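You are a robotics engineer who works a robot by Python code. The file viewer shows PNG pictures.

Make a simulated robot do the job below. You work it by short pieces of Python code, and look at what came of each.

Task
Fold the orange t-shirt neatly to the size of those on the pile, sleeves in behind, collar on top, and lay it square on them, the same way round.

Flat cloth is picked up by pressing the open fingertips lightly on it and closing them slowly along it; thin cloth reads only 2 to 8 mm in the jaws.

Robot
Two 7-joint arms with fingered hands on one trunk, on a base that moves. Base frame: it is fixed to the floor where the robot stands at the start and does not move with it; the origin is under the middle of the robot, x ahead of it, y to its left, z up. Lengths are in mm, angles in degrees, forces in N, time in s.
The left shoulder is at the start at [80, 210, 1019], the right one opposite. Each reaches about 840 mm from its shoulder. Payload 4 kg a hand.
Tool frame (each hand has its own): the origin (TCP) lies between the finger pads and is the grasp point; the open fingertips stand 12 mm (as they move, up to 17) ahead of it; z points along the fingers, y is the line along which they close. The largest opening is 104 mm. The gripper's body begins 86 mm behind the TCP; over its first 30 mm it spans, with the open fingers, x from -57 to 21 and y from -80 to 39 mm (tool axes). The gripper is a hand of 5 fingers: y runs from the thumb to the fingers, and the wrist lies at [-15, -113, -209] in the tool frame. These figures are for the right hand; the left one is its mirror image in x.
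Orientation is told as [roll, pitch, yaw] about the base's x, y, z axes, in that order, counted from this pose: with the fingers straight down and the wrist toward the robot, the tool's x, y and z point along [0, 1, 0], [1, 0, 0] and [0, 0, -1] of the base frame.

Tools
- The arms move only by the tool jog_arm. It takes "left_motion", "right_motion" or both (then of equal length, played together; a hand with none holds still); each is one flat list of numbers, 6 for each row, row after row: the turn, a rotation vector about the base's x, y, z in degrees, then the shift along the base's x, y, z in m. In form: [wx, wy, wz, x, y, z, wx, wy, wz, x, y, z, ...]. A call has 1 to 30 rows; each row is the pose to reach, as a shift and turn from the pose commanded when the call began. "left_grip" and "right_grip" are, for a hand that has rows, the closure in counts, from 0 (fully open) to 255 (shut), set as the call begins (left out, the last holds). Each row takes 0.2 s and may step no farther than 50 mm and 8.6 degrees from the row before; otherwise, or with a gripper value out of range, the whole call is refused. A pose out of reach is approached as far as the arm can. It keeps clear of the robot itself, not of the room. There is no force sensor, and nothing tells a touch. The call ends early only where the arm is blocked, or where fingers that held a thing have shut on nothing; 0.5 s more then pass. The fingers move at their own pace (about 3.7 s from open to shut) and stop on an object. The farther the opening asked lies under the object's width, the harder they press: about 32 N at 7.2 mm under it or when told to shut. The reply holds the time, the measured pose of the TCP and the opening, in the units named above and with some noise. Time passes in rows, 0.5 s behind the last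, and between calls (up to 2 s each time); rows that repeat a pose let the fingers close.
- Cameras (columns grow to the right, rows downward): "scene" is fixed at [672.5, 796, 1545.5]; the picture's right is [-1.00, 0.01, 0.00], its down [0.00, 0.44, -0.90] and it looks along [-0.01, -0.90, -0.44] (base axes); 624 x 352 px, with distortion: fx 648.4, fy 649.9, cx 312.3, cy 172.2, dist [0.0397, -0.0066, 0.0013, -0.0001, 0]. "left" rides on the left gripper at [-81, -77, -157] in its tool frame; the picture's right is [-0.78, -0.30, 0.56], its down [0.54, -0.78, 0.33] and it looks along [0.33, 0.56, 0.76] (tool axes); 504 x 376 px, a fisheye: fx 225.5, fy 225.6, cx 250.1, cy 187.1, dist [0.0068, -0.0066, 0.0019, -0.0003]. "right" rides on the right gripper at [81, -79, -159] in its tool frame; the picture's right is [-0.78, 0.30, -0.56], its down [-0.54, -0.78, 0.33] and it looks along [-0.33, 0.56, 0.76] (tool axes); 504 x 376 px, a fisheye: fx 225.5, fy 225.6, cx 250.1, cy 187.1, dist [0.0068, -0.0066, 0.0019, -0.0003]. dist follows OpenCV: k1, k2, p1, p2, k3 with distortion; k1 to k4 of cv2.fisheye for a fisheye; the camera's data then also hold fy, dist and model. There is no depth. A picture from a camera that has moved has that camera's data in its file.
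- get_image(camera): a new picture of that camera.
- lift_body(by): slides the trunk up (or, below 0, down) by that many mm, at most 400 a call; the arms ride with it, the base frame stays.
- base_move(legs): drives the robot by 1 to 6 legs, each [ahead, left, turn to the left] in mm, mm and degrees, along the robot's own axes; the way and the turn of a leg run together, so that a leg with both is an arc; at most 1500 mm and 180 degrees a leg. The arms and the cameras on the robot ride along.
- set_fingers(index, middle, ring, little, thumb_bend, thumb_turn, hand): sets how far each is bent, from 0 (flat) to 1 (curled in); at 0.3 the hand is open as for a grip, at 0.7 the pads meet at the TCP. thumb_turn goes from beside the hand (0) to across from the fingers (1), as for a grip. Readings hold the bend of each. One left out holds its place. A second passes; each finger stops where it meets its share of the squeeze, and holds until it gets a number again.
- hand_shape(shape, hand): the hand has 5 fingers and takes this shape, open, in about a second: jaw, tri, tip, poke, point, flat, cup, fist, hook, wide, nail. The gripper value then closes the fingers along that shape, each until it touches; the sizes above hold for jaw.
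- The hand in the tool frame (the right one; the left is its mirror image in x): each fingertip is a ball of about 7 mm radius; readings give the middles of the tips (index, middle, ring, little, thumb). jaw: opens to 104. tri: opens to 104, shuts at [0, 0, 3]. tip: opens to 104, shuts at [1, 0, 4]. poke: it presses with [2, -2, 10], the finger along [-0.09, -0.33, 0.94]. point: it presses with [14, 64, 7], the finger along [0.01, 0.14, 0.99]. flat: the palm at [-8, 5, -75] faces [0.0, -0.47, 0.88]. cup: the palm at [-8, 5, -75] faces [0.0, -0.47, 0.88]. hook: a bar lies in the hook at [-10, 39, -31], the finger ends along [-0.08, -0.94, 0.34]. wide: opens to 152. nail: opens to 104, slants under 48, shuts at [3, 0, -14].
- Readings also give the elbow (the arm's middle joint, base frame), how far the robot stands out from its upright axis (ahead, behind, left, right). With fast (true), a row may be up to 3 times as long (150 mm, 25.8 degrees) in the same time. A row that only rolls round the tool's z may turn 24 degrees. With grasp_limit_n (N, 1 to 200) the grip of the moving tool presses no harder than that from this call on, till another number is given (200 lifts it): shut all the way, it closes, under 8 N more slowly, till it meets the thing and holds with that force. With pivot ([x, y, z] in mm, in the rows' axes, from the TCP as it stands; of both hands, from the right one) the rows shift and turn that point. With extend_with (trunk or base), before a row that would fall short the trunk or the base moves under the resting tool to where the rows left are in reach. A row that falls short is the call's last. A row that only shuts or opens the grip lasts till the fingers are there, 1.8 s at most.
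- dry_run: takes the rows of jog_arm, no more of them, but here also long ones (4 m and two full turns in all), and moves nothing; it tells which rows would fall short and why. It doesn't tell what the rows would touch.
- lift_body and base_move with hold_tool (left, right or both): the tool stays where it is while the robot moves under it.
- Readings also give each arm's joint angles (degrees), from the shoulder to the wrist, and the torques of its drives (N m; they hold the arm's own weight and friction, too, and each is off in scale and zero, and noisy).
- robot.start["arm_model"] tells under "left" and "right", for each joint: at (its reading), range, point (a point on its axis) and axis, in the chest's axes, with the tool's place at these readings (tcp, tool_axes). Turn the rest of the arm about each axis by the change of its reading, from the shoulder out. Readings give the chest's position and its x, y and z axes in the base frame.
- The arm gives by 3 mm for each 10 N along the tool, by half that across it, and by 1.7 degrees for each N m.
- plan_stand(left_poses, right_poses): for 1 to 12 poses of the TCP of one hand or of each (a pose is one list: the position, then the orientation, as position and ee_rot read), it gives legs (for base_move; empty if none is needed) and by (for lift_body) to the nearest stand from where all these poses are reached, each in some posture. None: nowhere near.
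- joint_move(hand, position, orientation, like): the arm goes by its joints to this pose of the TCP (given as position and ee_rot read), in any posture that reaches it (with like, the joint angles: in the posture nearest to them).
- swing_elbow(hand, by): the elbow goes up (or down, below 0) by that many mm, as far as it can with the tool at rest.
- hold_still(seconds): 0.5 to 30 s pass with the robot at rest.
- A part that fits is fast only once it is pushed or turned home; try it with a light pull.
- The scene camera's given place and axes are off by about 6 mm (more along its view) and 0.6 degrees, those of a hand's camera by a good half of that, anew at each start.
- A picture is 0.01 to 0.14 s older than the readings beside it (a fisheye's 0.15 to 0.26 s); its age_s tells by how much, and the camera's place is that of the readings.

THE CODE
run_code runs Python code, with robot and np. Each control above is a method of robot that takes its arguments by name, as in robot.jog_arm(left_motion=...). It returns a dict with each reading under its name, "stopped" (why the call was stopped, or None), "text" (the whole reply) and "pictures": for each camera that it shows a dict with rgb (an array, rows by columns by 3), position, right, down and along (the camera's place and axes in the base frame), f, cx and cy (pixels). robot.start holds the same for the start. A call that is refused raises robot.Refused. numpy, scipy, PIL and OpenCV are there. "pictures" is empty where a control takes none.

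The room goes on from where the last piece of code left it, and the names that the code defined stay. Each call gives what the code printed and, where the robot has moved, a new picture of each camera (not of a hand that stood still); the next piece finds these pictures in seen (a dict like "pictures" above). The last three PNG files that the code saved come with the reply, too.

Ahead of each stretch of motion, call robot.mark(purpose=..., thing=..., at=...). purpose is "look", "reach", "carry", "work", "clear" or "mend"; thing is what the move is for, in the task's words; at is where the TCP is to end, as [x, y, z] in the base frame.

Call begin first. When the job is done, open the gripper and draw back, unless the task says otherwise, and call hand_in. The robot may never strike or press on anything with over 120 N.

Request:
begin()

```text
The code runs in /workdir/runs/start0.
t: 0.0
left_position: [593.1, -3.9, 1103.9]
left_ee_rot: [-0.1, 0.0, 0.2]
left_finger_gap: 103.8
left_shape: jaw
left_bend: [0.3, 0.3, 0.3, 0.3, 0.3, 0.97]
left_fingertips: [[-6.4, 57.8, 3.0], [10.9, 58.6, 4.1], [27.7, 59.3, 0.5], [43.1, 56.2, -19.5], [0.1, -58.8, 1.2]]
left_joint angles: [-2.3, 112.7, -57.2, 47.8, 55.5, -103.7, 41.5]
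left_joint torques: [0.03, 15.16, 4.11, 1.5, -0.57, 0.53, -0.08]
left_elbow: [361.0, 215.0, 1125.0]
right_position: [348.3, -395.5, 1034.2]
right_ee_rot: [0.0, 0.1, 0.0]
right_finger_gap: 103.8
right_shape: jaw
right_bend: [0.3, 0.3, 0.3, 0.3, 0.3, 0.97]
right_fingertips: [[5.9, 57.8, 2.9], [-10.9, 59.1, 3.8], [-28.0, 58.7, -1.2], [-43.4, 58.1, -19.2], [-0.2, -59.2, 1.4]]
right_joint angles: [95.1, 96.0, -39.5, 104.1, 101.0, -100.8, 15.6]
right_joint torques: [-0.14, 11.1, 4.69, -1.94, -0.29, 0.6, -0.06]
right_elbow: [41.0, -508.0, 1035.0]
trunk travel left (down, up): [-394.0, 446.0]
robot x, y, heading: [-0.1, 3.4, -0.0]
stands out: [670.0, 270.0, 290.0, 570.0]
chest position: [2.4, -1.4, 1018.8]
chest axes: [[1.0, 0.0001, -0.0023], [-0.0001, 1.0, 0.0014], [0.0023, -0.0014, 1.0]]
at 0 s; pictures: scene, right, left
```

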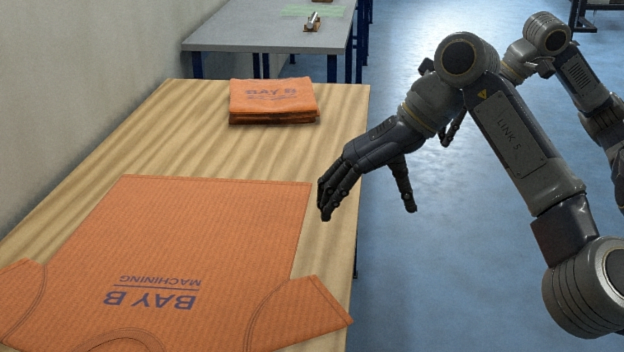

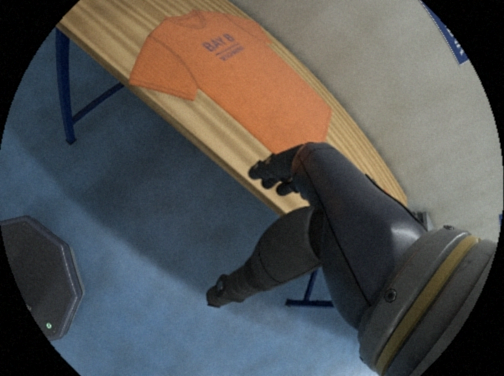

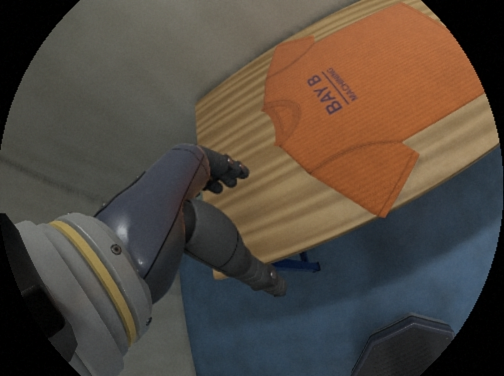

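```python
import cv2, numpy as np
from PIL import Image
S=robot.start
print(S.keys())
for k,p in S['pictures'].items():
    print(k,{a:b for a,b in p.items() if a!='rgb'})
    Image.fromarray(p['rgb']).resize((p['rgb'].shape[1]*3,p['rgb'].shape[0]*3),Image.LANCZOS).save(f'start_{k}.png')
print(S['arm_model'])
print(S['text'])
```

```text
dict_keys(['stopped', 'text', 't', 'left_position', 'left_ee_rot', 'left_finger_gap', 'left_shape', 'left_bend', 'left_fingertips', 'left_joint angles', 'left_joint torques', 'left_elbow', 'right_position', 'right_ee_rot', 'right_finger_gap', 'right_shape', 'right_bend', 'right_fingertips', 'right_joint angles', 'right_joint torques', 'right_elbow', 'trunk travel left (down, up)', 'robot x, y, heading', 'stands out', 'chest position', 'chest axes', 'pictures', 'arm_model'])
scene {'position': array([ 672.5,  796. , 1545.5]), 'right': array([-1.    ,  0.0083,  0.    ]), 'down': array([ 0.0036,  0.4375, -0.8992]), 'along': array([-0.0075, -0.8992, -0.4375]), 'f': 648.4, 'cx': 312.3, 'cy': 172.2, 'fy': 649.9, 'dist': array([ 0.0397, -0.0066,  0.0013, -0.0001,  0.    ]), 'model': 'radial', 'age_s': 0.108}
right {'position': array([ 270.6, -315.1, 1192.7]), 'right': array([ 0.2955, -0.7767,  0.5562]), 'down': array([-0.7773, -0.534 , -0.3327]), 'along': array([ 0.5554, -0.3341, -0.7616]), 'f': 225.5, 'cx': 250.1, 'cy': 187.1, 'fy': 225.6, 'dist': array([ 0.0068, -0.0066,  0.0019, -0.0003]), 'model': 'fisheye', 'age_s': 0.234}
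left {'position': array([ 517.1,  -84.1, 1261.9]), 'right': array([-0.2944, -0.7771, -0.5563]), 'down': array([-0.7776,  0.5332, -0.3332]), 'along': array([ 0.5556,  0.3345, -0.7613]), 'f': 225.5, 'cx': 250.1, 'cy': 187.1, 'fy': 225.6, 'dist': array([ 0.0068, -0.0066,  0.0019, -0.0003]), 'model': 'fisheye', 'age_s': 0.186}
{'left': {'at': [-2.31, 112.66, -57.18, 47.77, 55.47, -103.66, 41.46], 'range': [[-107.0, 107.0], [-66.0, 124.0], [-147.0, 147.0], [2.0, 147.0], [-164.0, 164.0], [-115.0, 115.0], [-172.0, 172.0]], 'point': [[77.5, 211.5, 70.0], [77.7, 211.4, 0.0], [160.6, 208.1, 34.9], [358.9, 217.0, 106.2], [384.1, 145.0, 167.8], [473.6, 14.5, 296.6], [516.0, 14.4, 240.8]], 'axis': [[-0.0023, 0.0014, 1.0], [-0.0403, -0.9992, 0.0013], [-0.9212, 0.0366, -0.3874], [0.3034, -0.5557, -0.774], [-0.4387, 0.6396, -0.6312], [-0.5248, -0.7526, -0.3978], [-0.6052, 0.0012, 0.7961]], 'slides': [False, False, False, False, False, False, False], 'tcp': [588.0, -0.9, 87.9], 'tool_axes': [[-0.003, 1.0, -0.0038], [1.0, 0.003, 0.0043], [0.0043, -0.0038, -1.0]]}, 'right': {'at': [95.06, 95.97, -39.47, 104.14, 100.96, -100.76, 15.61], 'range': [[-107.0, 107.0], [-66.0, 124.0], [-147.0, 147.0], [2.0, 147.0], [-164.0, 164.0], [-115.0, 115.0], [-172.0, 172.0]], 'point': [[77.5, -208.5, 70.6], [77.7, -208.6, 0.6], [69.7, -297.7, 10.0], [38.5, -506.3, 16.7], [98.6, -461.6, 80.1], [229.3, -407.3, 227.0], [271.6, -407.4, 171.2]], 'axis': [[0.0023, -0.0014, -1.0], [-0.9961, 0.0882, -0.0024], [-0.0879, -0.9906, 0.1052], [-0.7645, 0.1348, 0.6303], [0.6407, 0.2662, 0.7202], [0.2148, -0.9627, 0.1647], [0.6046, -0.0013, -0.7965]], 'slides': [False, False, False, False, False, False, False], 'tcp': [343.5, -392.7, 18.1], 'tool_axes': [[-0.0005, 1.0, -0.0021], [1.0, 0.0005, 0.0035], [0.0035, -0.0021, -1.0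]]}}
t: 0.0
left_position: [593.1, -3.9, 1103.9]
left_ee_rot: [-0.1, 0.0, 0.2]
left_finger_gap: 103.8
left_shape: jaw
left_bend: [0.3, 0.3, 0.3, 0.3, 0.3, 0.97]
left_fingertips: [[-6.4, 57.8, 3.0], [10.9, 58.6, 4.1], [27.7, 59.3, 0.5], [43.1, 56.2, -19.5], [0.1, -58.8, 1.2]]
left_joint angles: [-2.3, 112.7, -57.2, 47.8, 55.5, -103.7, 41.5]
left_joint torques: [0.03, 15.16, 4.11, 1.5, -0.57, 0.53, -0.08]
left_elbow: [361.0, 215.0, 1125.0]
right_position: [348.3, -395.5, 1034.2]
right_ee_rot: [0.0, 0.1, 0.0]
right_finger_gap: 103.8
right_shape: jaw
right_bend: [0.3, 0.3, 0.3, 0.3, 0.3, 0.97]
right_fingertips: [[5.9, 57.8, 2.9], [-10.9, 59.1, 3.8], [-28.0, 58.7, -1.2], [-43.4, 58.1, -19.2], [-0.2, -59.2, 1.4]]
right_joint angles: [95.1, 96.0, -39.5, 104.1, 101.0, -100.8, 15.6]
right_joint torques: [-0.14, 11.1, 4.69, -1.94, -0.29, 0.6, -0.06]
right_elbow: [41.0, -508.0, 1035.0]
trunk travel left (down, up): [-394.0, 446.0]
robot x, y, heading: [-0.1, 3.4, -0.0]
stands out: [670.0, 270.0, 290.0, 570.0]
chest position: [2.4, -1.4, 1018.8]
chest axes: [[1.0, 0.0001, -0.0023], [-0.0001, 1.0, 0.0014], [0.0023, -0.0014, 1.0]]
at 0 s; pictures: start_scene.png, start_right.png, start_left.png
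```

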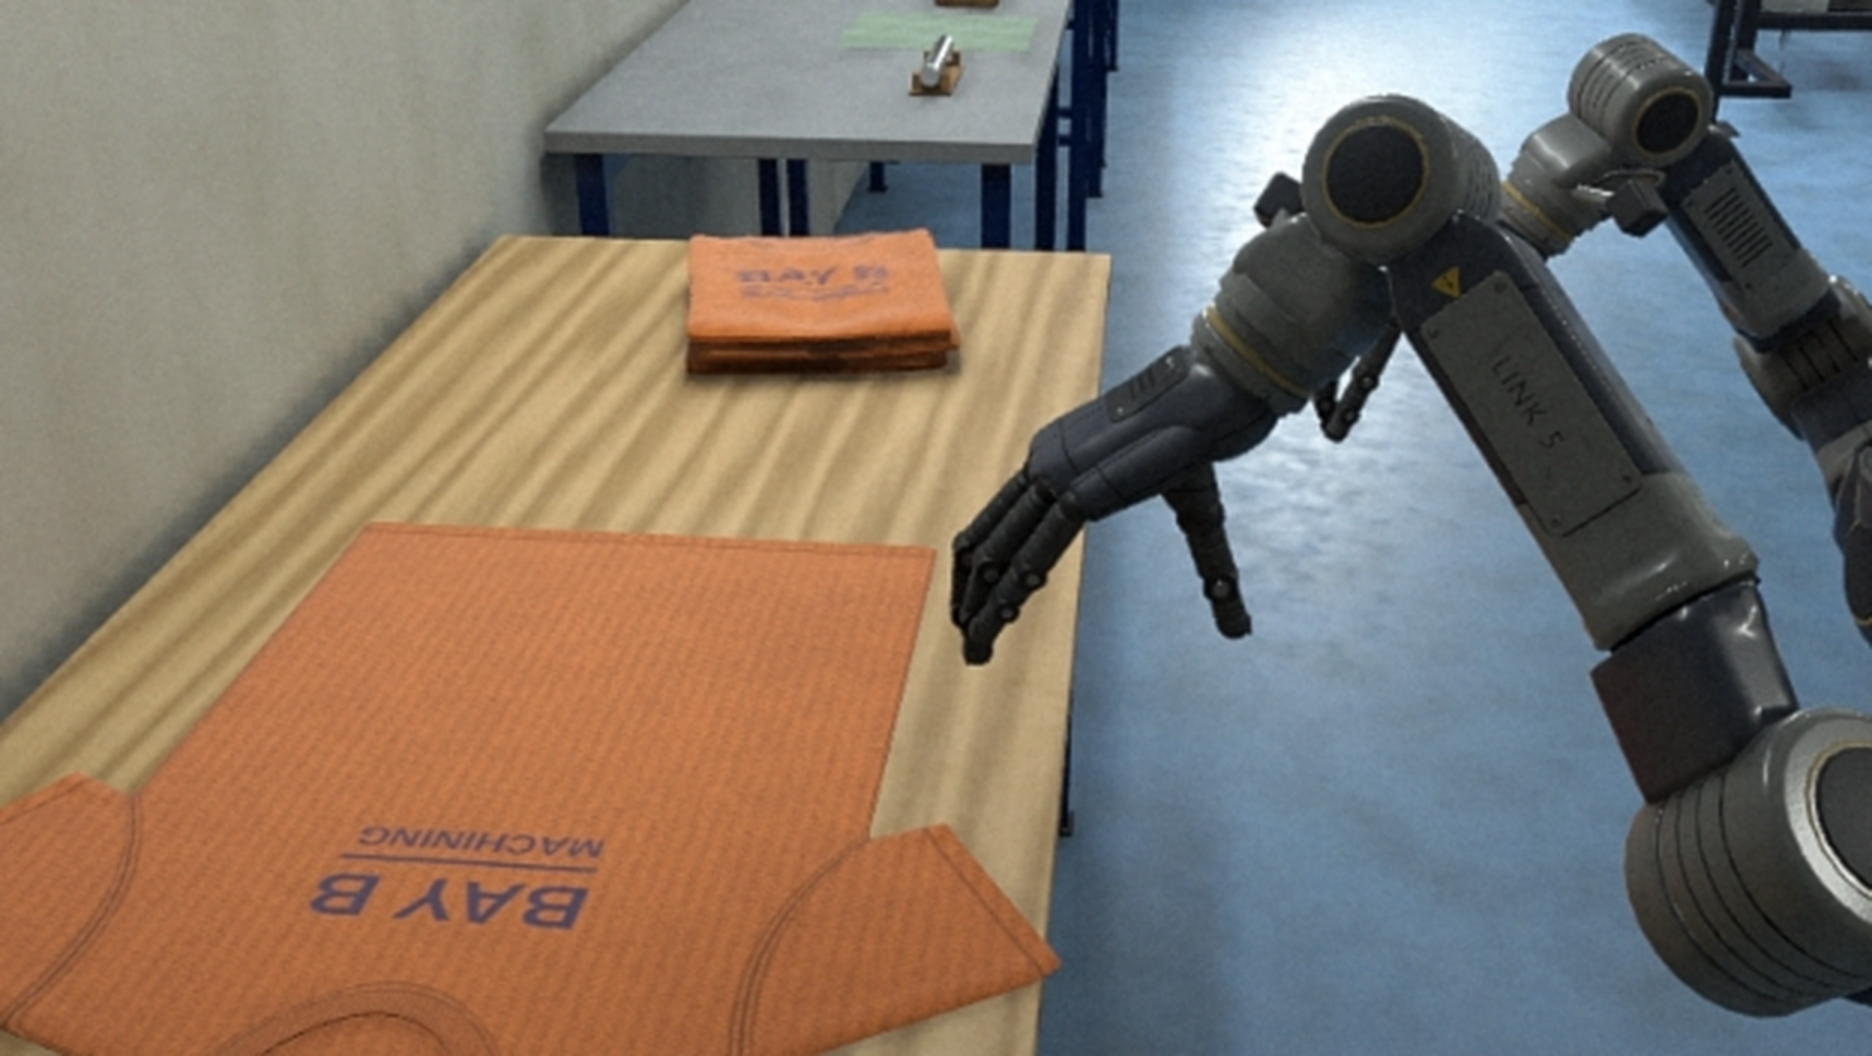

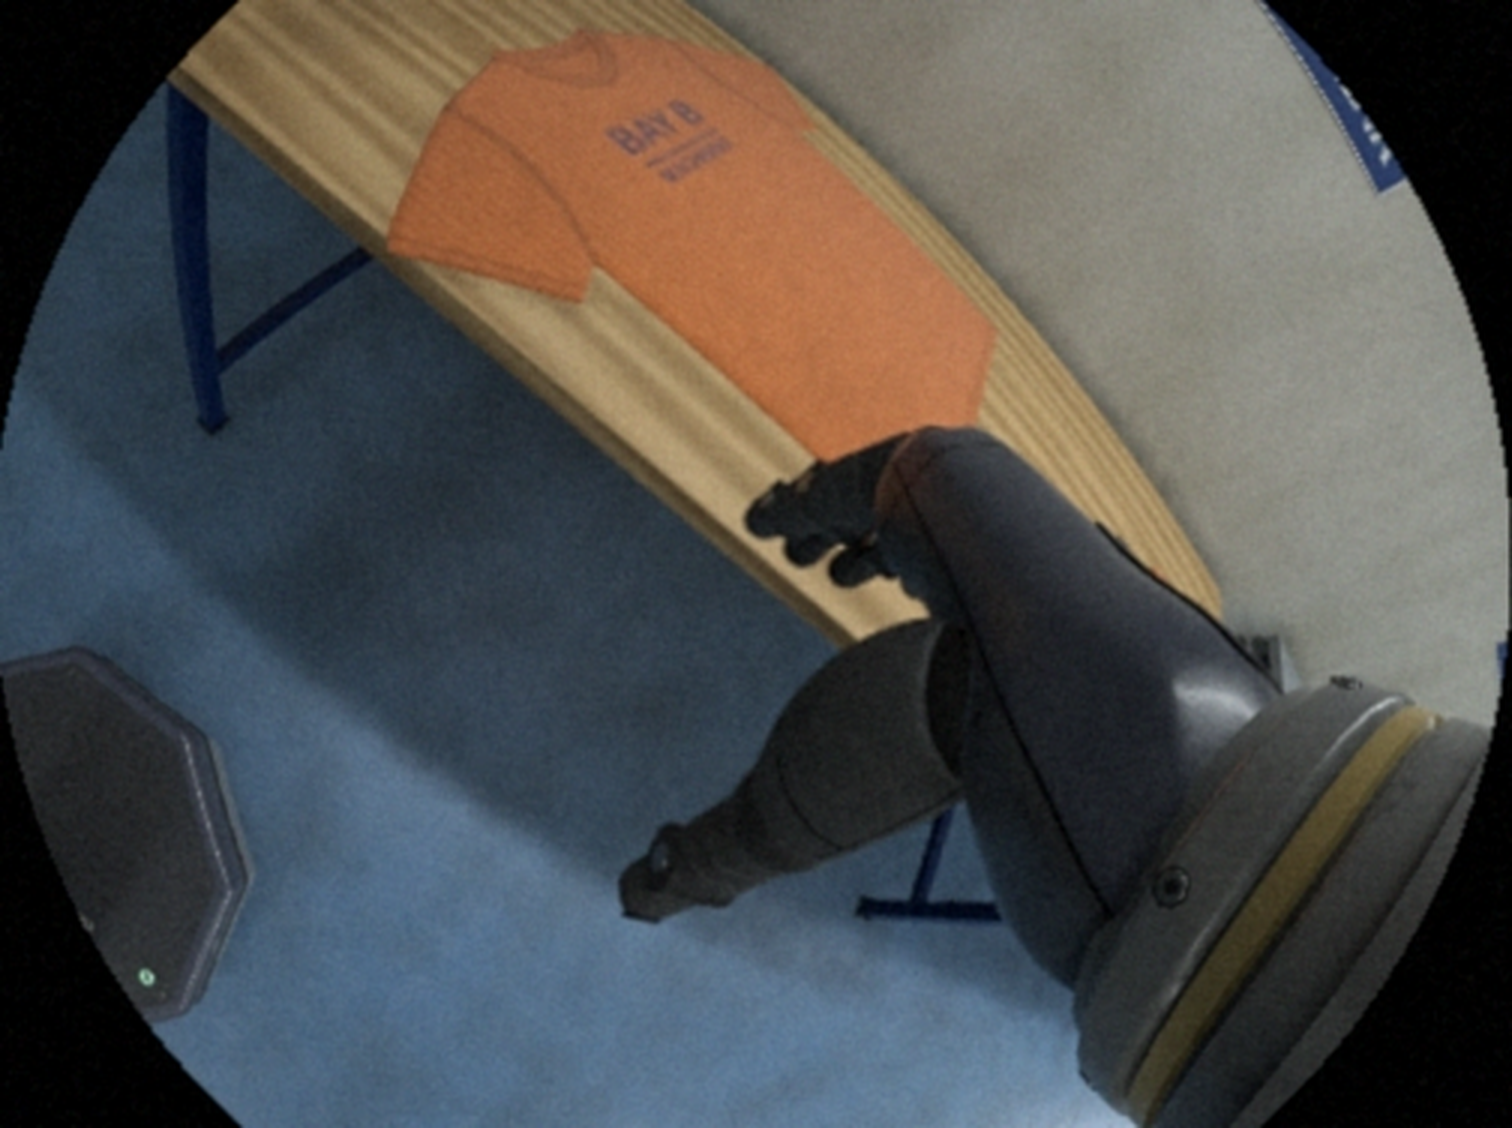

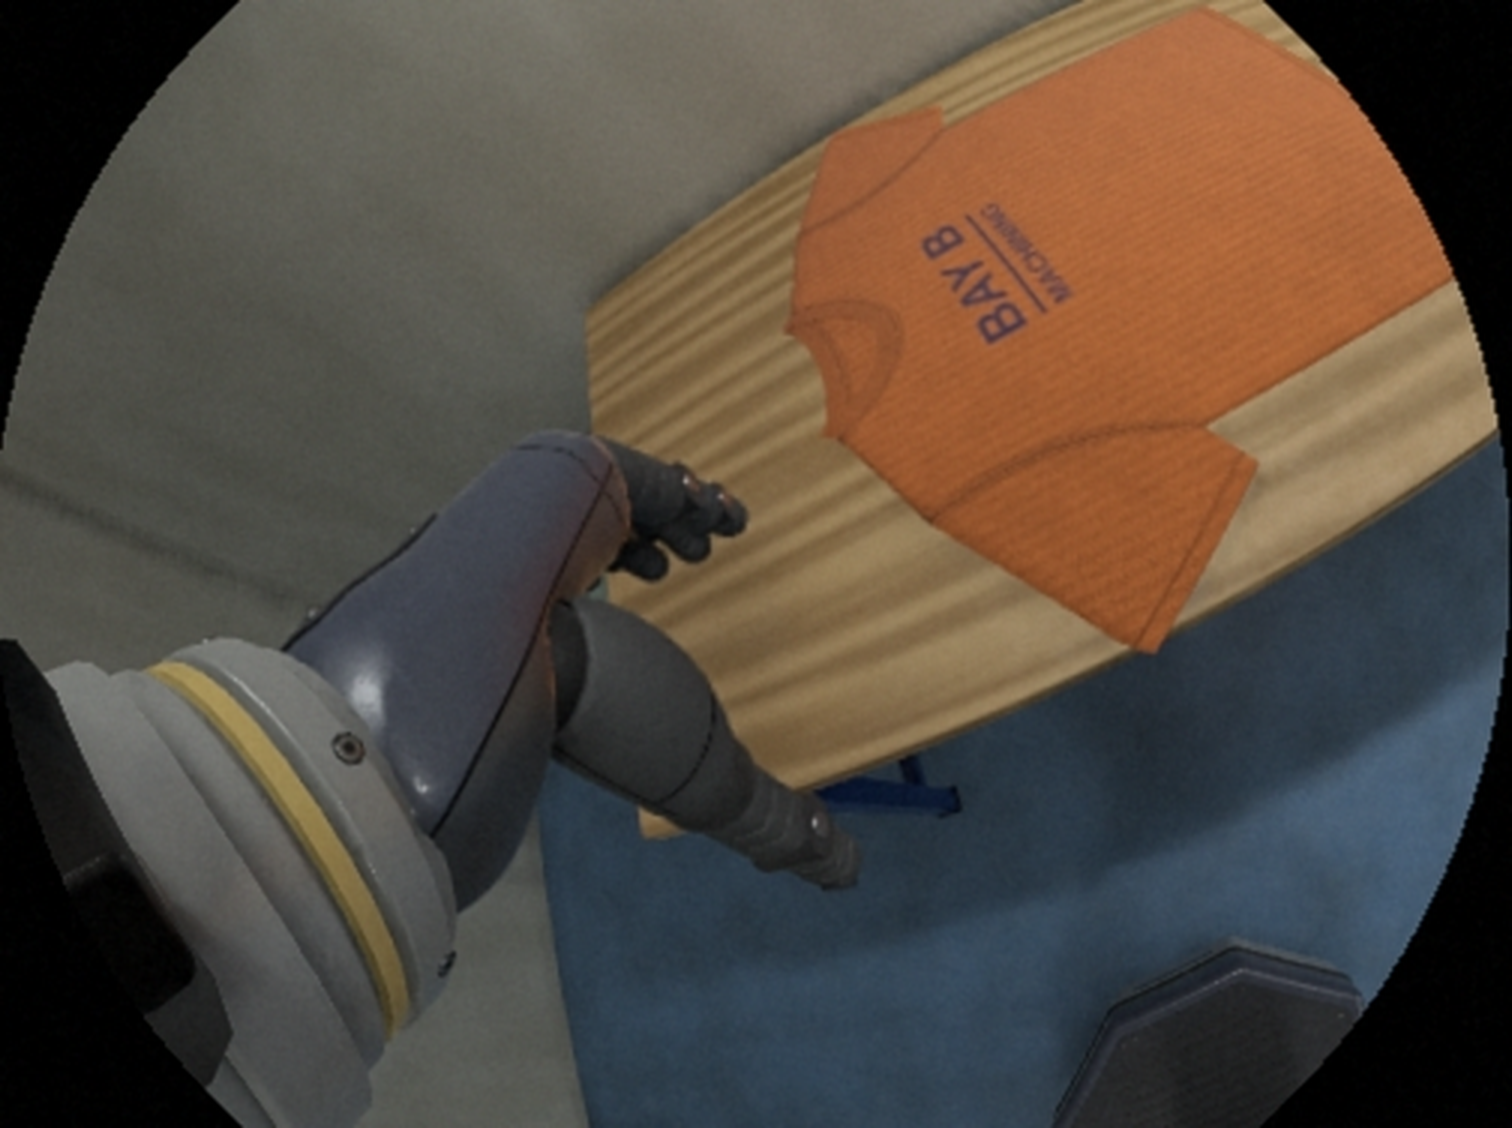

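```python
def ray(p,uv):
    uv=np.asarray(uv,float).reshape(-1,1,2)
    K=np.array([[p['f'],0,p['cx']],[0,p['fy'],p['cy']],[0,0,1]])
    if p['model']=='fisheye': n=cv2.fisheye.undistortPoints(uv,K,np.array(p['dist'])).reshape(-1,2)
    else: n=cv2.undistortPoints(uv,K,np.array(p['dist'])).reshape(-1,2)
    d=n[:,:1]*p['right']+n[:,1:]*p['down']+p['along']
    return d/np.linalg.norm(d,axis=1,keepdims=True)
def proj(p,X):
    X=np.asarray(X,float).reshape(-1,3)-p['position']
    x=X@p['right'];y=X@p['down'];z=X@p['along']
    k=p['dist']
    if p['model']=='fisheye':
        r=np.hypot(x,y)+1e-9;th=np.arctan2(r,z)
        td=th*(1+k[0]*th**2+k[1]*th**4+k[2]*th**6+k[3]*th**8)
        a=x/r*td;b=y/r*td
        a[th>1.5]=1e3
    else:
        a0=x/z;b0=y/z;r2=a0**2+b0**2;c=1+k[0]*r2+k[1]*r2**2+k[4]*r2**3
        a=a0*c+2*k[2]*a0*b0+k[3]*(r2+2*a0**2);b=b0*c+k[2]*(r2+2*b0**2)+2*k[3]*a0*b0
        a[(z<0)|(r2>1.5)]=1e3
    return np.stack([a*p['f']+p['cx'],b*p['fy']+p['cy']],1)
def onz(p,uv,z):
    d=ray(p,uv);t=(z-p['position'][2])/d[:,2]
    return p['position']+d*t[:,None]
def tri(obs):
    A=np.zeros((3,3));b=np.zeros(3);L=[]
    for p,uv in obs:
        d=ray(p,uv)[0];M=np.eye(3)-np.outer(d,d);A+=M;b+=M@p['position'];L.append((M,p['position']))
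    X=np.linalg.solve(A,b)
    return X,[round(float(np.linalg.norm(M@(X-o))),1) for M,o in L]
def u3(u,v,s=3): return [(u+.5)/s-.5,(v+.5)/s-.5]
P0=S['pictures'];sc,le,ri=P0['scene'],P0['left'],P0['right']
pts={'nsl_tip':[(sc,u3(1060,965)),(le,u3(1157,655)),(ri,u3(388,248))],
'nsl_low':[(sc,u3(946,824)),(le,u3(1258,461)),(ri,u3(583,303))],
'narm':[(sc,u3(870,838)),(le,u3(1208,427)),(ri,u3(596,266))],
'fhem':[(sc,u3(368,522)),(le,u3(1207,7)),(ri,u3(997,330))],
'fsl_low':[(sc,u3(78,772)),(le,u3(940,106)),(ri,u3(815,128))],
'farm':[(sc,u3(133,795)),(le,u3(944,126))],
'ncol':[(ri,u3(496,52)),(le,u3(828,436))],
'fcol':[(ri,u3(583,27)),(le,u3(786,331))],
}
np.set_printoptions(precision=1,suppress=True,linewidth=150)
for k,o in pts.items(): print(k,*tri(o))
```

```text
nsl_tip [ 598.6 -124.3  808.3] [6.6, 7.1, 1.6]
nsl_low [ 666.3 -266.6  808.8] [8.5, 8.4, 2.2]
narm [ 713.3 -254.   806.8] [6.1, 5.6, 1.6]
fhem [1151.1 -715.7  808.2] [1.2, 4.9, 4.9]
fsl_low [1246.8 -330.3  812.1] [3.0, 0.5, 3.5]
farm [1202.9 -307.4  808.7] [3.3, 3.3]
ncol [911.3   1.9 811.4] [1.4, 1.4]
fcol [1058.9  -17.7  818.2] [2.8, 2.8]
at 0 s; pictures: none, as the robot has not moved
```

```python
def ortho(p,z,x0=500,x1=1400,y0=-1400,y1=400,s=1.0,grid=100):
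    # view from above: x up (ahead), y to the left
    xs=np.arange(x1,x0,-1/s);ys=np.arange(y1,y0,-1/s)
    Y,X=np.meshgrid(ys,xs)
    uv=proj(p,np.stack([X.ravel(),Y.ravel(),np.full(X.size,z)],1)).astype(np.float32)
    im=cv2.remap(np.ascontiguousarray(p['rgb']),uv[:,0].reshape(X.shape),uv[:,1].reshape(X.shape),cv2.INTER_CUBIC)
    if grid:
        ov=im.copy()
        for x in range(int(np.ceil(x0/grid))*grid,int(x1)+1,grid):
            r=int(round((x1-x)*s));cv2.line(ov,(0,r),(im.shape[1],r),(255,255,255),1)
        for y in range(int(np.ceil(y0/grid))*grid,int(y1)+1,grid):
            c=int(round((y1-y)*s));cv2.line(ov,(c,0),(c,im.shape[0]),(255,255,255),1)
        im=cv2.addWeighted(im,.72,ov,.28,0)
        for x in range(int(np.ceil(x0/grid))*grid,int(x1)+1,grid):
            r=int(round((x1-x)*s));cv2.putText(im,str(x),(2,r-2),0,.45,(0,255,255),1)
        for y in range(int(np.ceil(y0/grid))*grid,int(y1)+1,grid):
            c=int(round((y1-y)*s));cv2.putText(im,str(y),(c+2,12),0,.45,(0,255,255),1)
    return im
def save(im,n): Image.fromarray(im).save(n)
for k in P0: save(ortho(P0[k],808,y0=-1600,y1=500,s=.9),f'o_{k}.png')
```

```text
at 0 s; pictures: o_scene.png, o_right.png, o_left.png
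```

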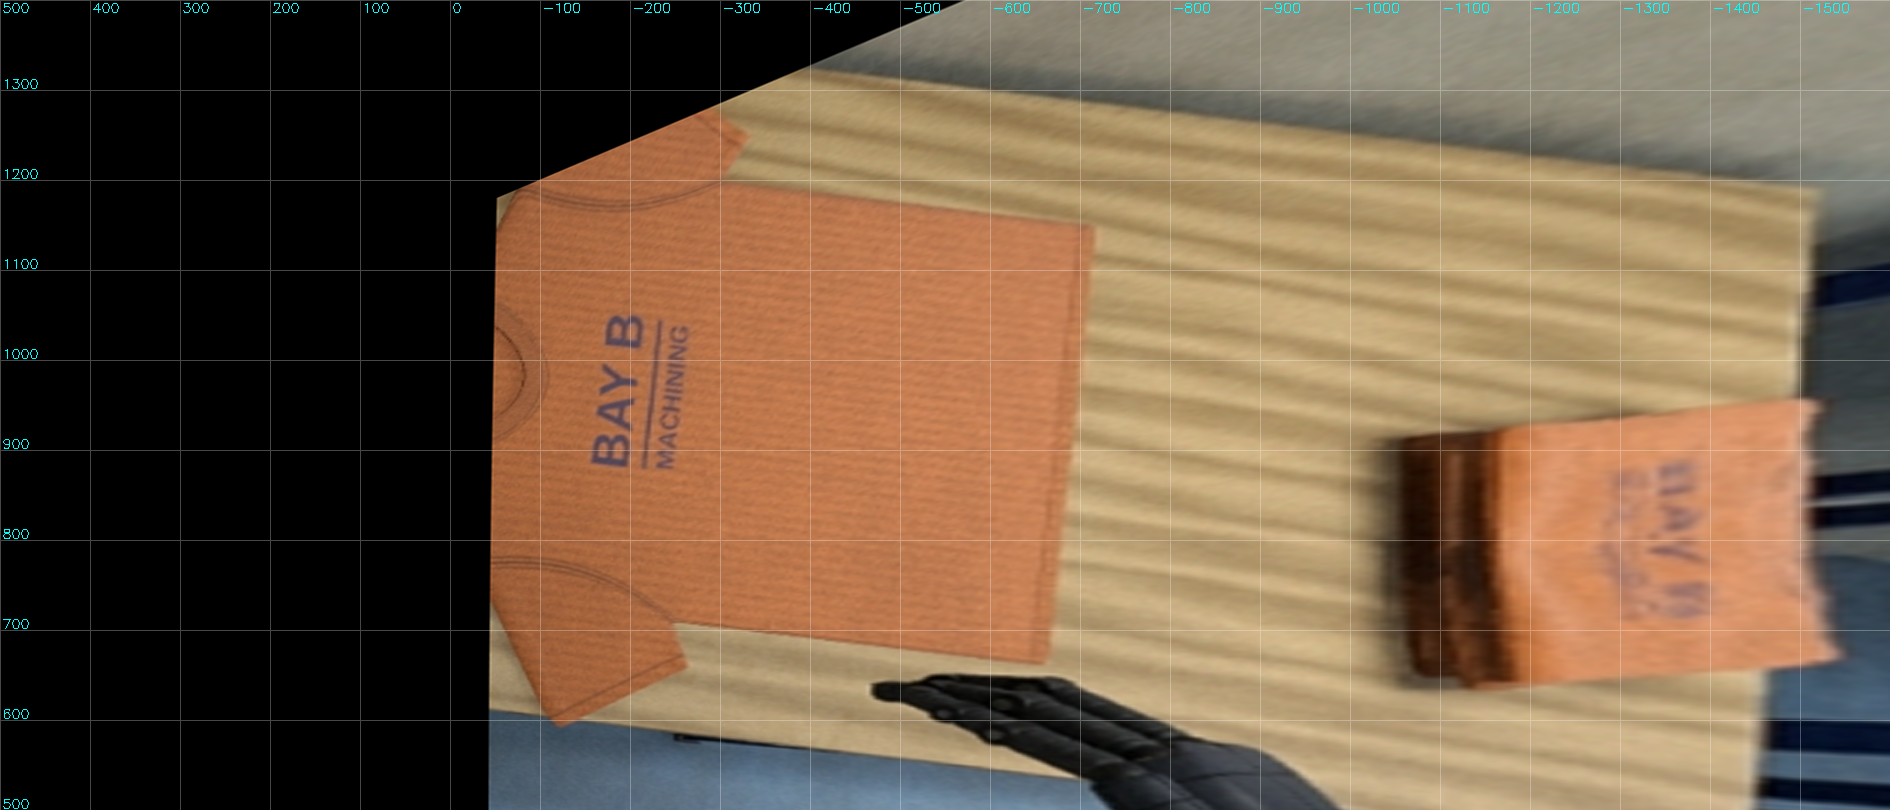

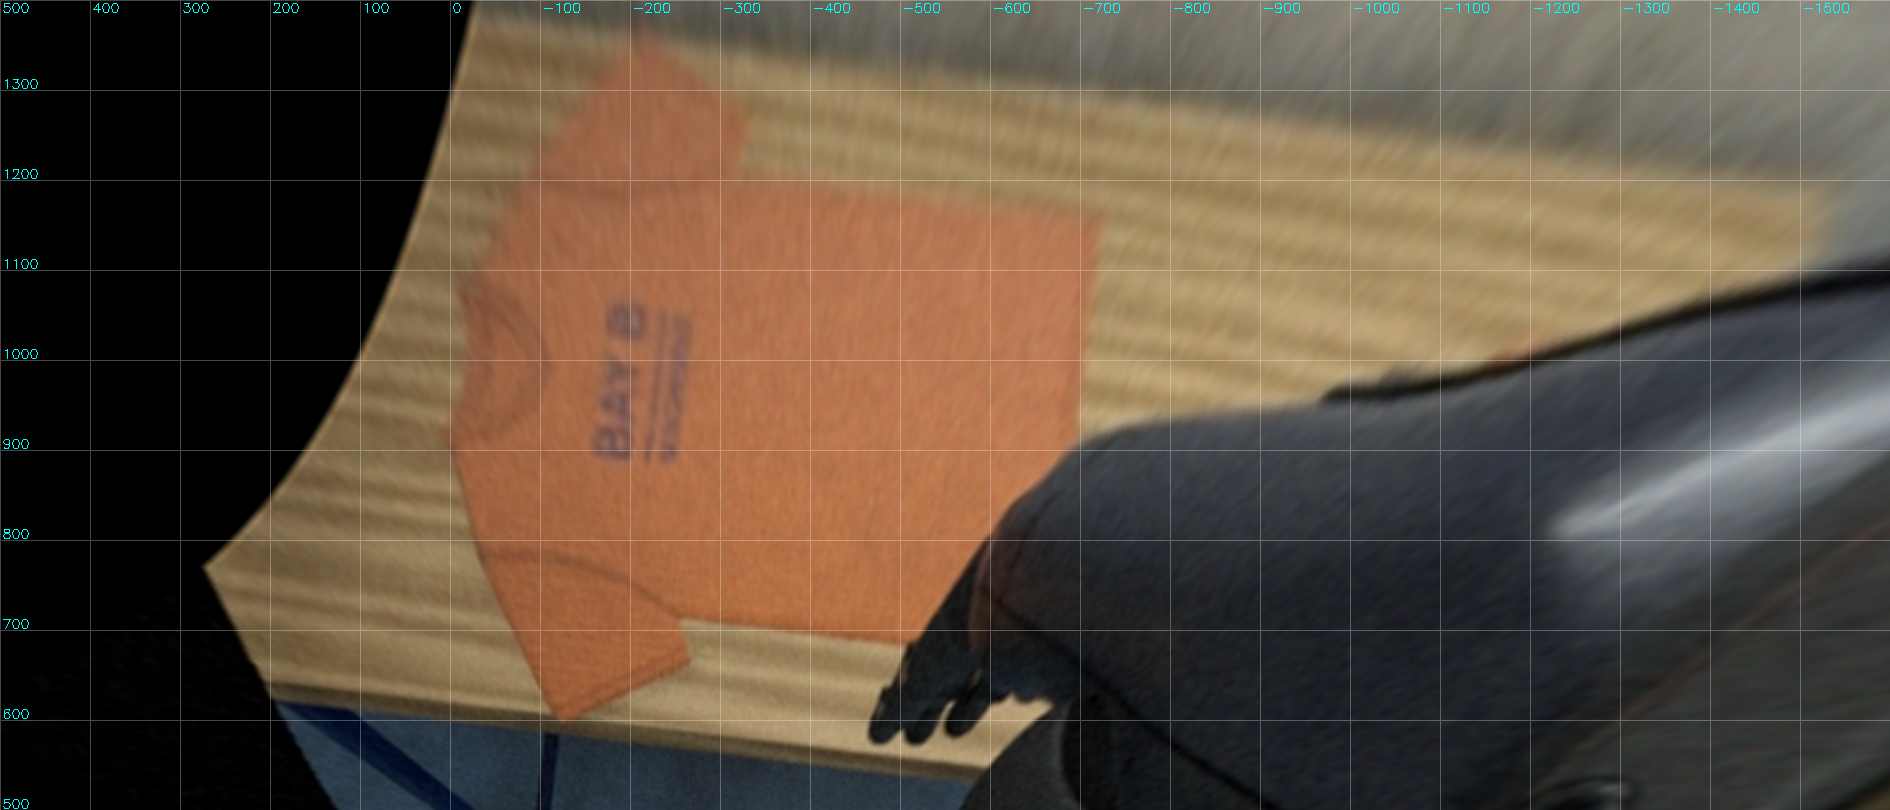

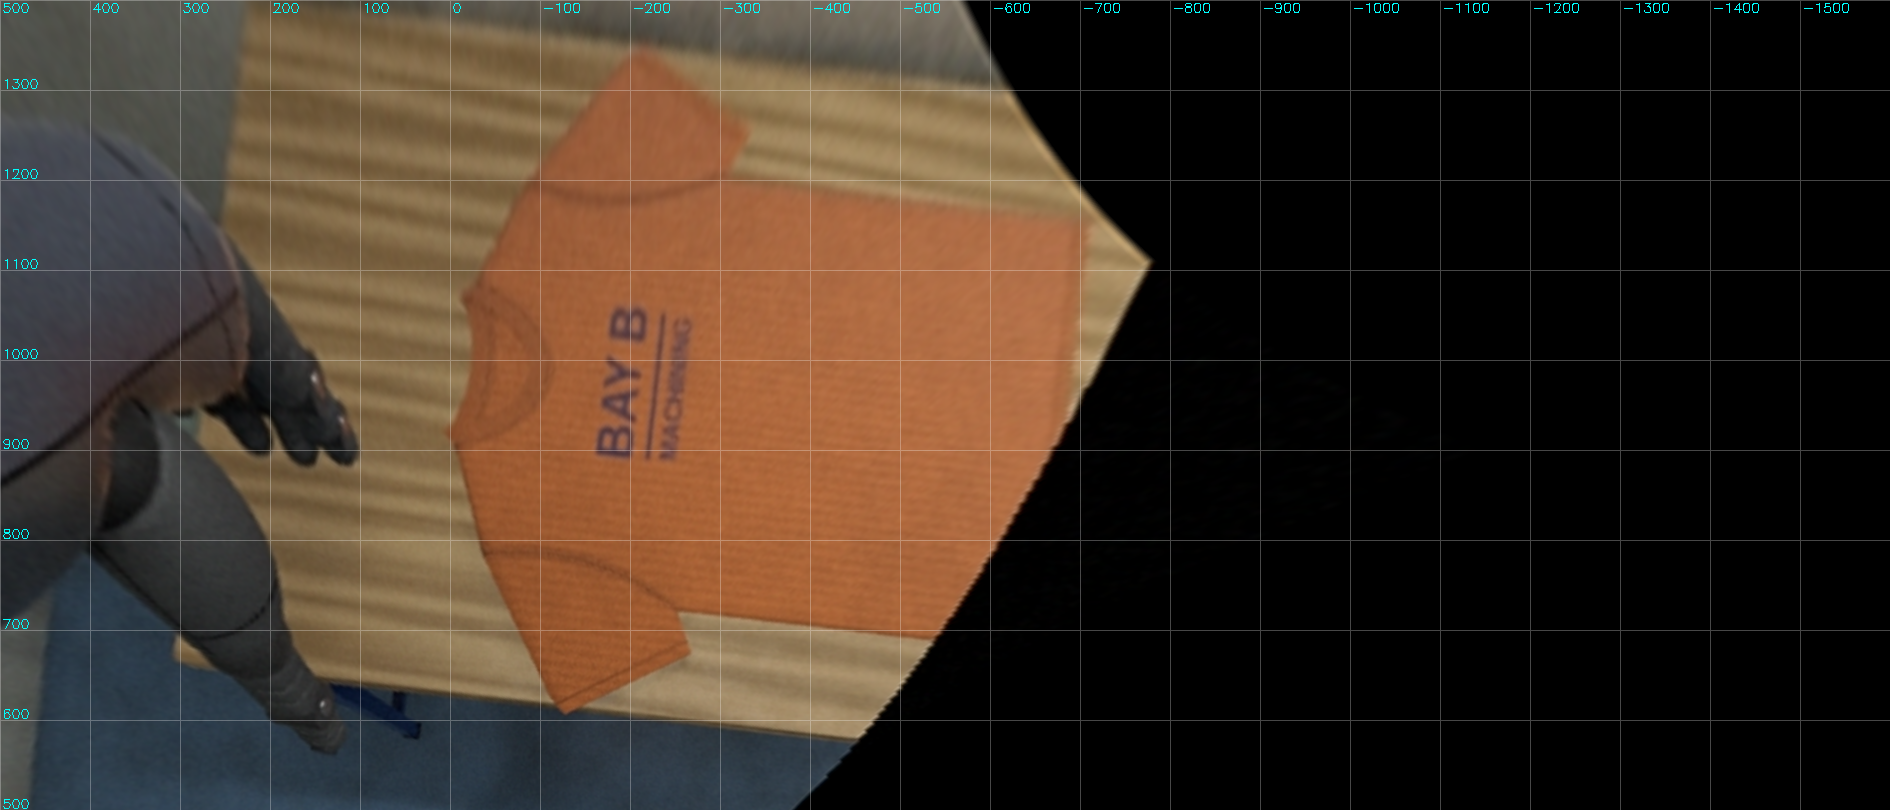

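```python
def snap(cam,n=6):
    ps=[robot.get_image(camera=cam)['pictures'][cam] for i in range(n)]
    p=dict(ps[-1]);p['rgb']=np.mean([q['rgb'].astype(float) for q in ps],0).round().astype(np.uint8)
    for k in ['position','right','down','along']: p[k]=np.mean([q[k] for q in ps],0)
    return p
def crop(p,u0,v0,u1,v1,s,n,gamma=1.0):
    im=p['rgb'][v0:v1,u0:u1]
    im=(255*(im/255.)**gamma).astype(np.uint8)
    Image.fromarray(im).resize(((u1-u0)*s,(v1-v0)*s),Image.BICUBIC).save(n)
sc0=snap('scene',10);le0=snap('left',8);ri0=snap('right',8)
crop(sc0,215,65,335,135,14,'pile.png',.8)
save(ortho(sc0,853,x0=560,x1=1000,y0=-1480,y1=-950,s=2.5,grid=50),'pile_o.png')
```

```text
at 0 s; pictures: pile.png, pile_o.png
```

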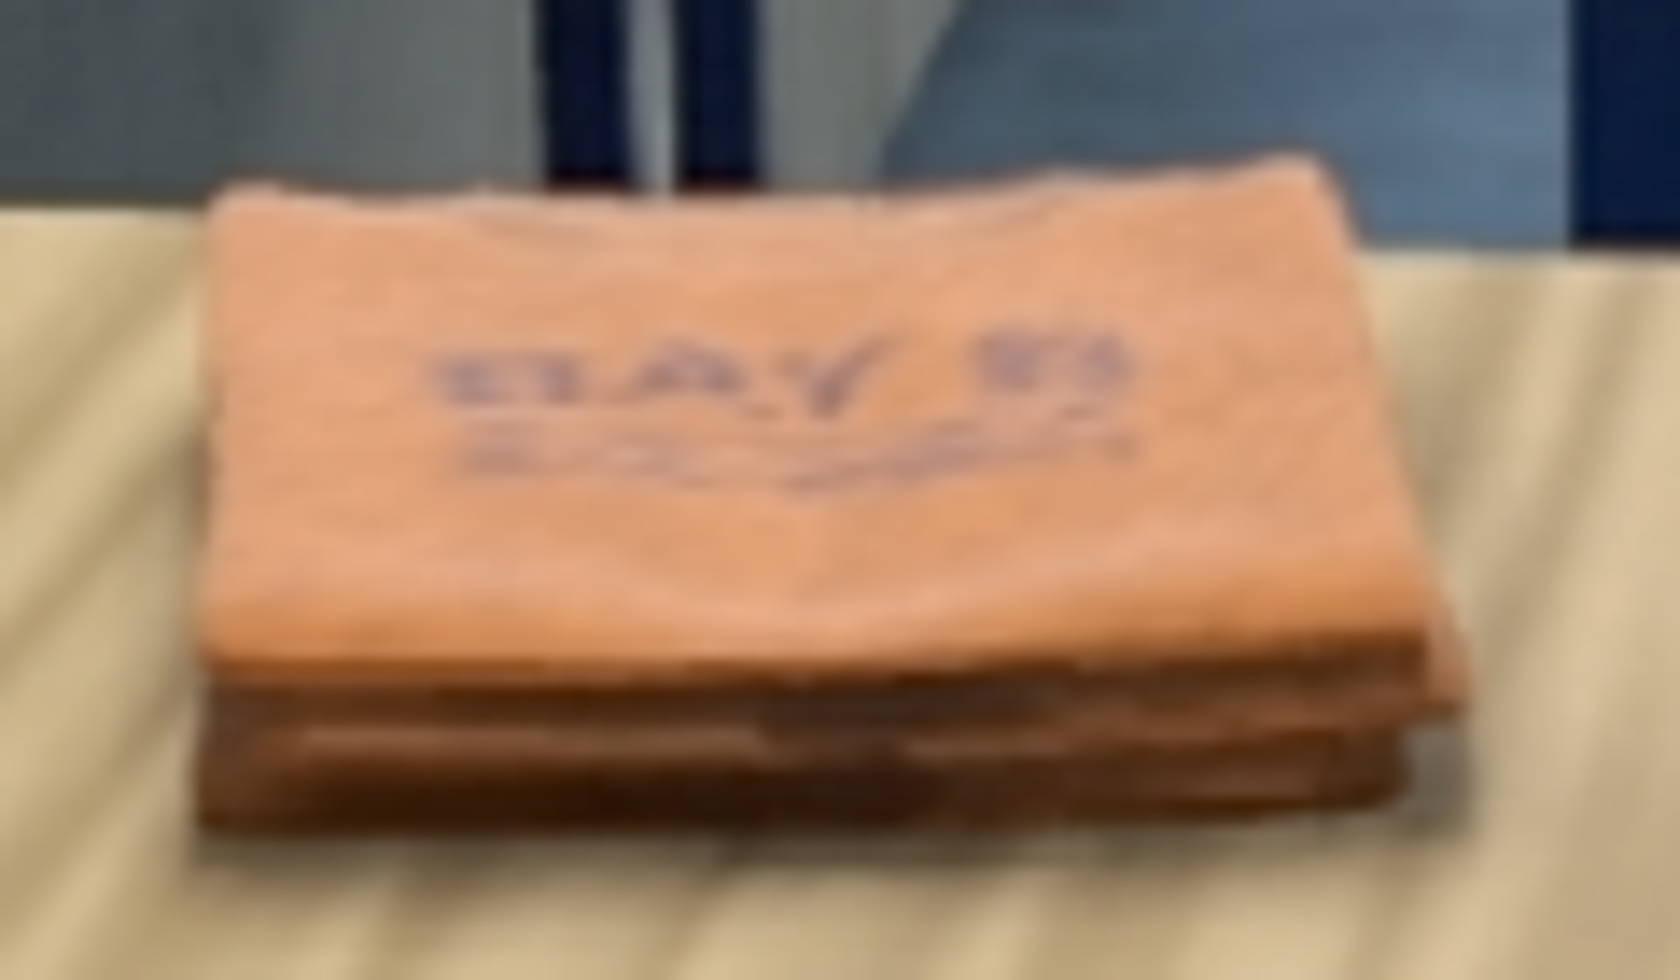

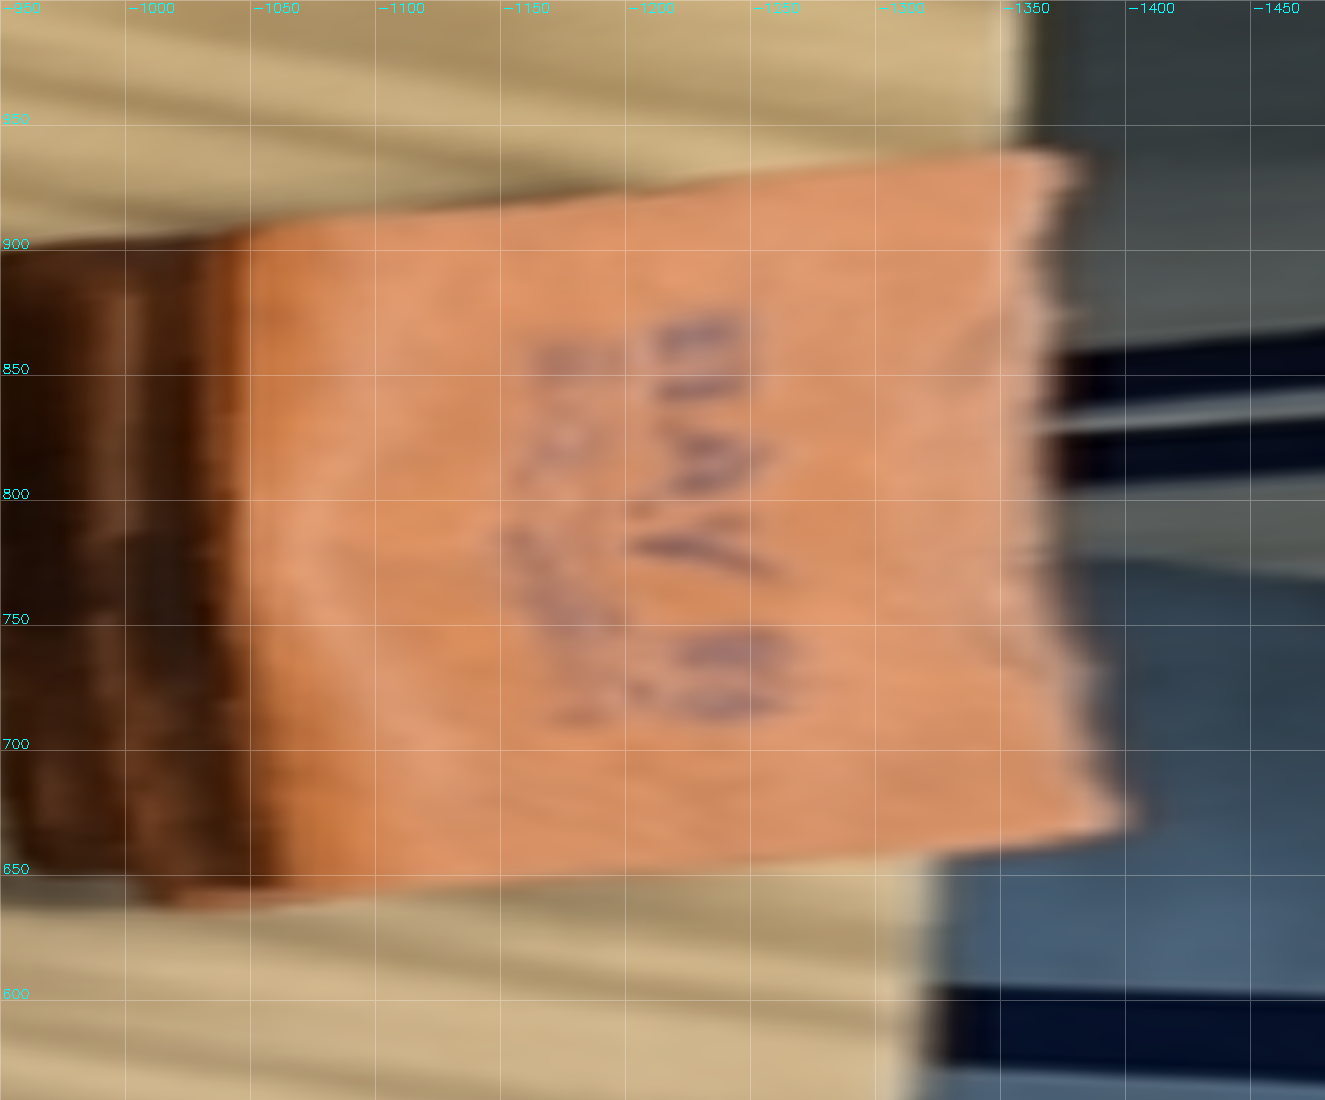

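```python
TH=np.radians(-6.6)
U=np.array([np.cos(TH),np.sin(TH),0]);V=np.array([-np.sin(TH),np.cos(TH),0]);Z=np.array([0,0,1.])
O=np.array([623.,0,0])
def W(u,v,z): return O+u*U+v*V+z*Z
def T(X):
    X=np.asarray(X,float)-O
    return np.stack([X@U,X@V,X@Z],-1)
def orthoT(p,z,u0=-80,u1=800,v0=-850,v1=250,s=1.4,grid=50,gamma=1.0):
    us=np.arange(u1,u0,-1/s);vs=np.arange(v1,v0,-1/s)
    B,A=np.meshgrid(vs,us)
    X=O+A.reshape(-1,1)*U+B.reshape(-1,1)*V+z*Z
    uv=proj(p,X).astype(np.float32)
    im=cv2.remap(np.ascontiguousarray(p['rgb']),uv[:,0].reshape(A.shape),uv[:,1].reshape(A.shape),cv2.INTER_CUBIC)
    if gamma!=1: im=(255*(im/255.)**gamma).astype(np.uint8)
    if grid:
        ov=im.copy()
        xs=range(int(np.ceil(u0/grid))*grid,int(u1)+1,grid);ys=range(int(np.ceil(v0/grid))*grid,int(v1)+1,grid)
        for x in xs:
            r=int(round((u1-x)*s));cv2.line(ov,(0,r),(im.shape[1],r),(255,255,255),1)
        for y in ys:
            c=int(round((v1-y)*s));cv2.line(ov,(c,0),(c,im.shape[0]),(255,255,255),1)
        im=cv2.addWeighted(im,.8,ov,.2,0)
        for x in xs:
            r=int(round((u1-x)*s));cv2.putText(im,str(x),(2,r-2),0,.45,(0,255,255),1)
        for y in ys:
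            c=int(round((v1-y)*s));cv2.putText(im,str(y),(c+2,12),0,.45,(0,255,255),1)
    return im
for k,p in [('sc',sc0),('le',le0),('ri',ri0)]: save(orthoT(p,808),f'o_{k}.png')
```

```text
at 0 s; pictures: o_sc.png, o_le.png, o_ri.png
```

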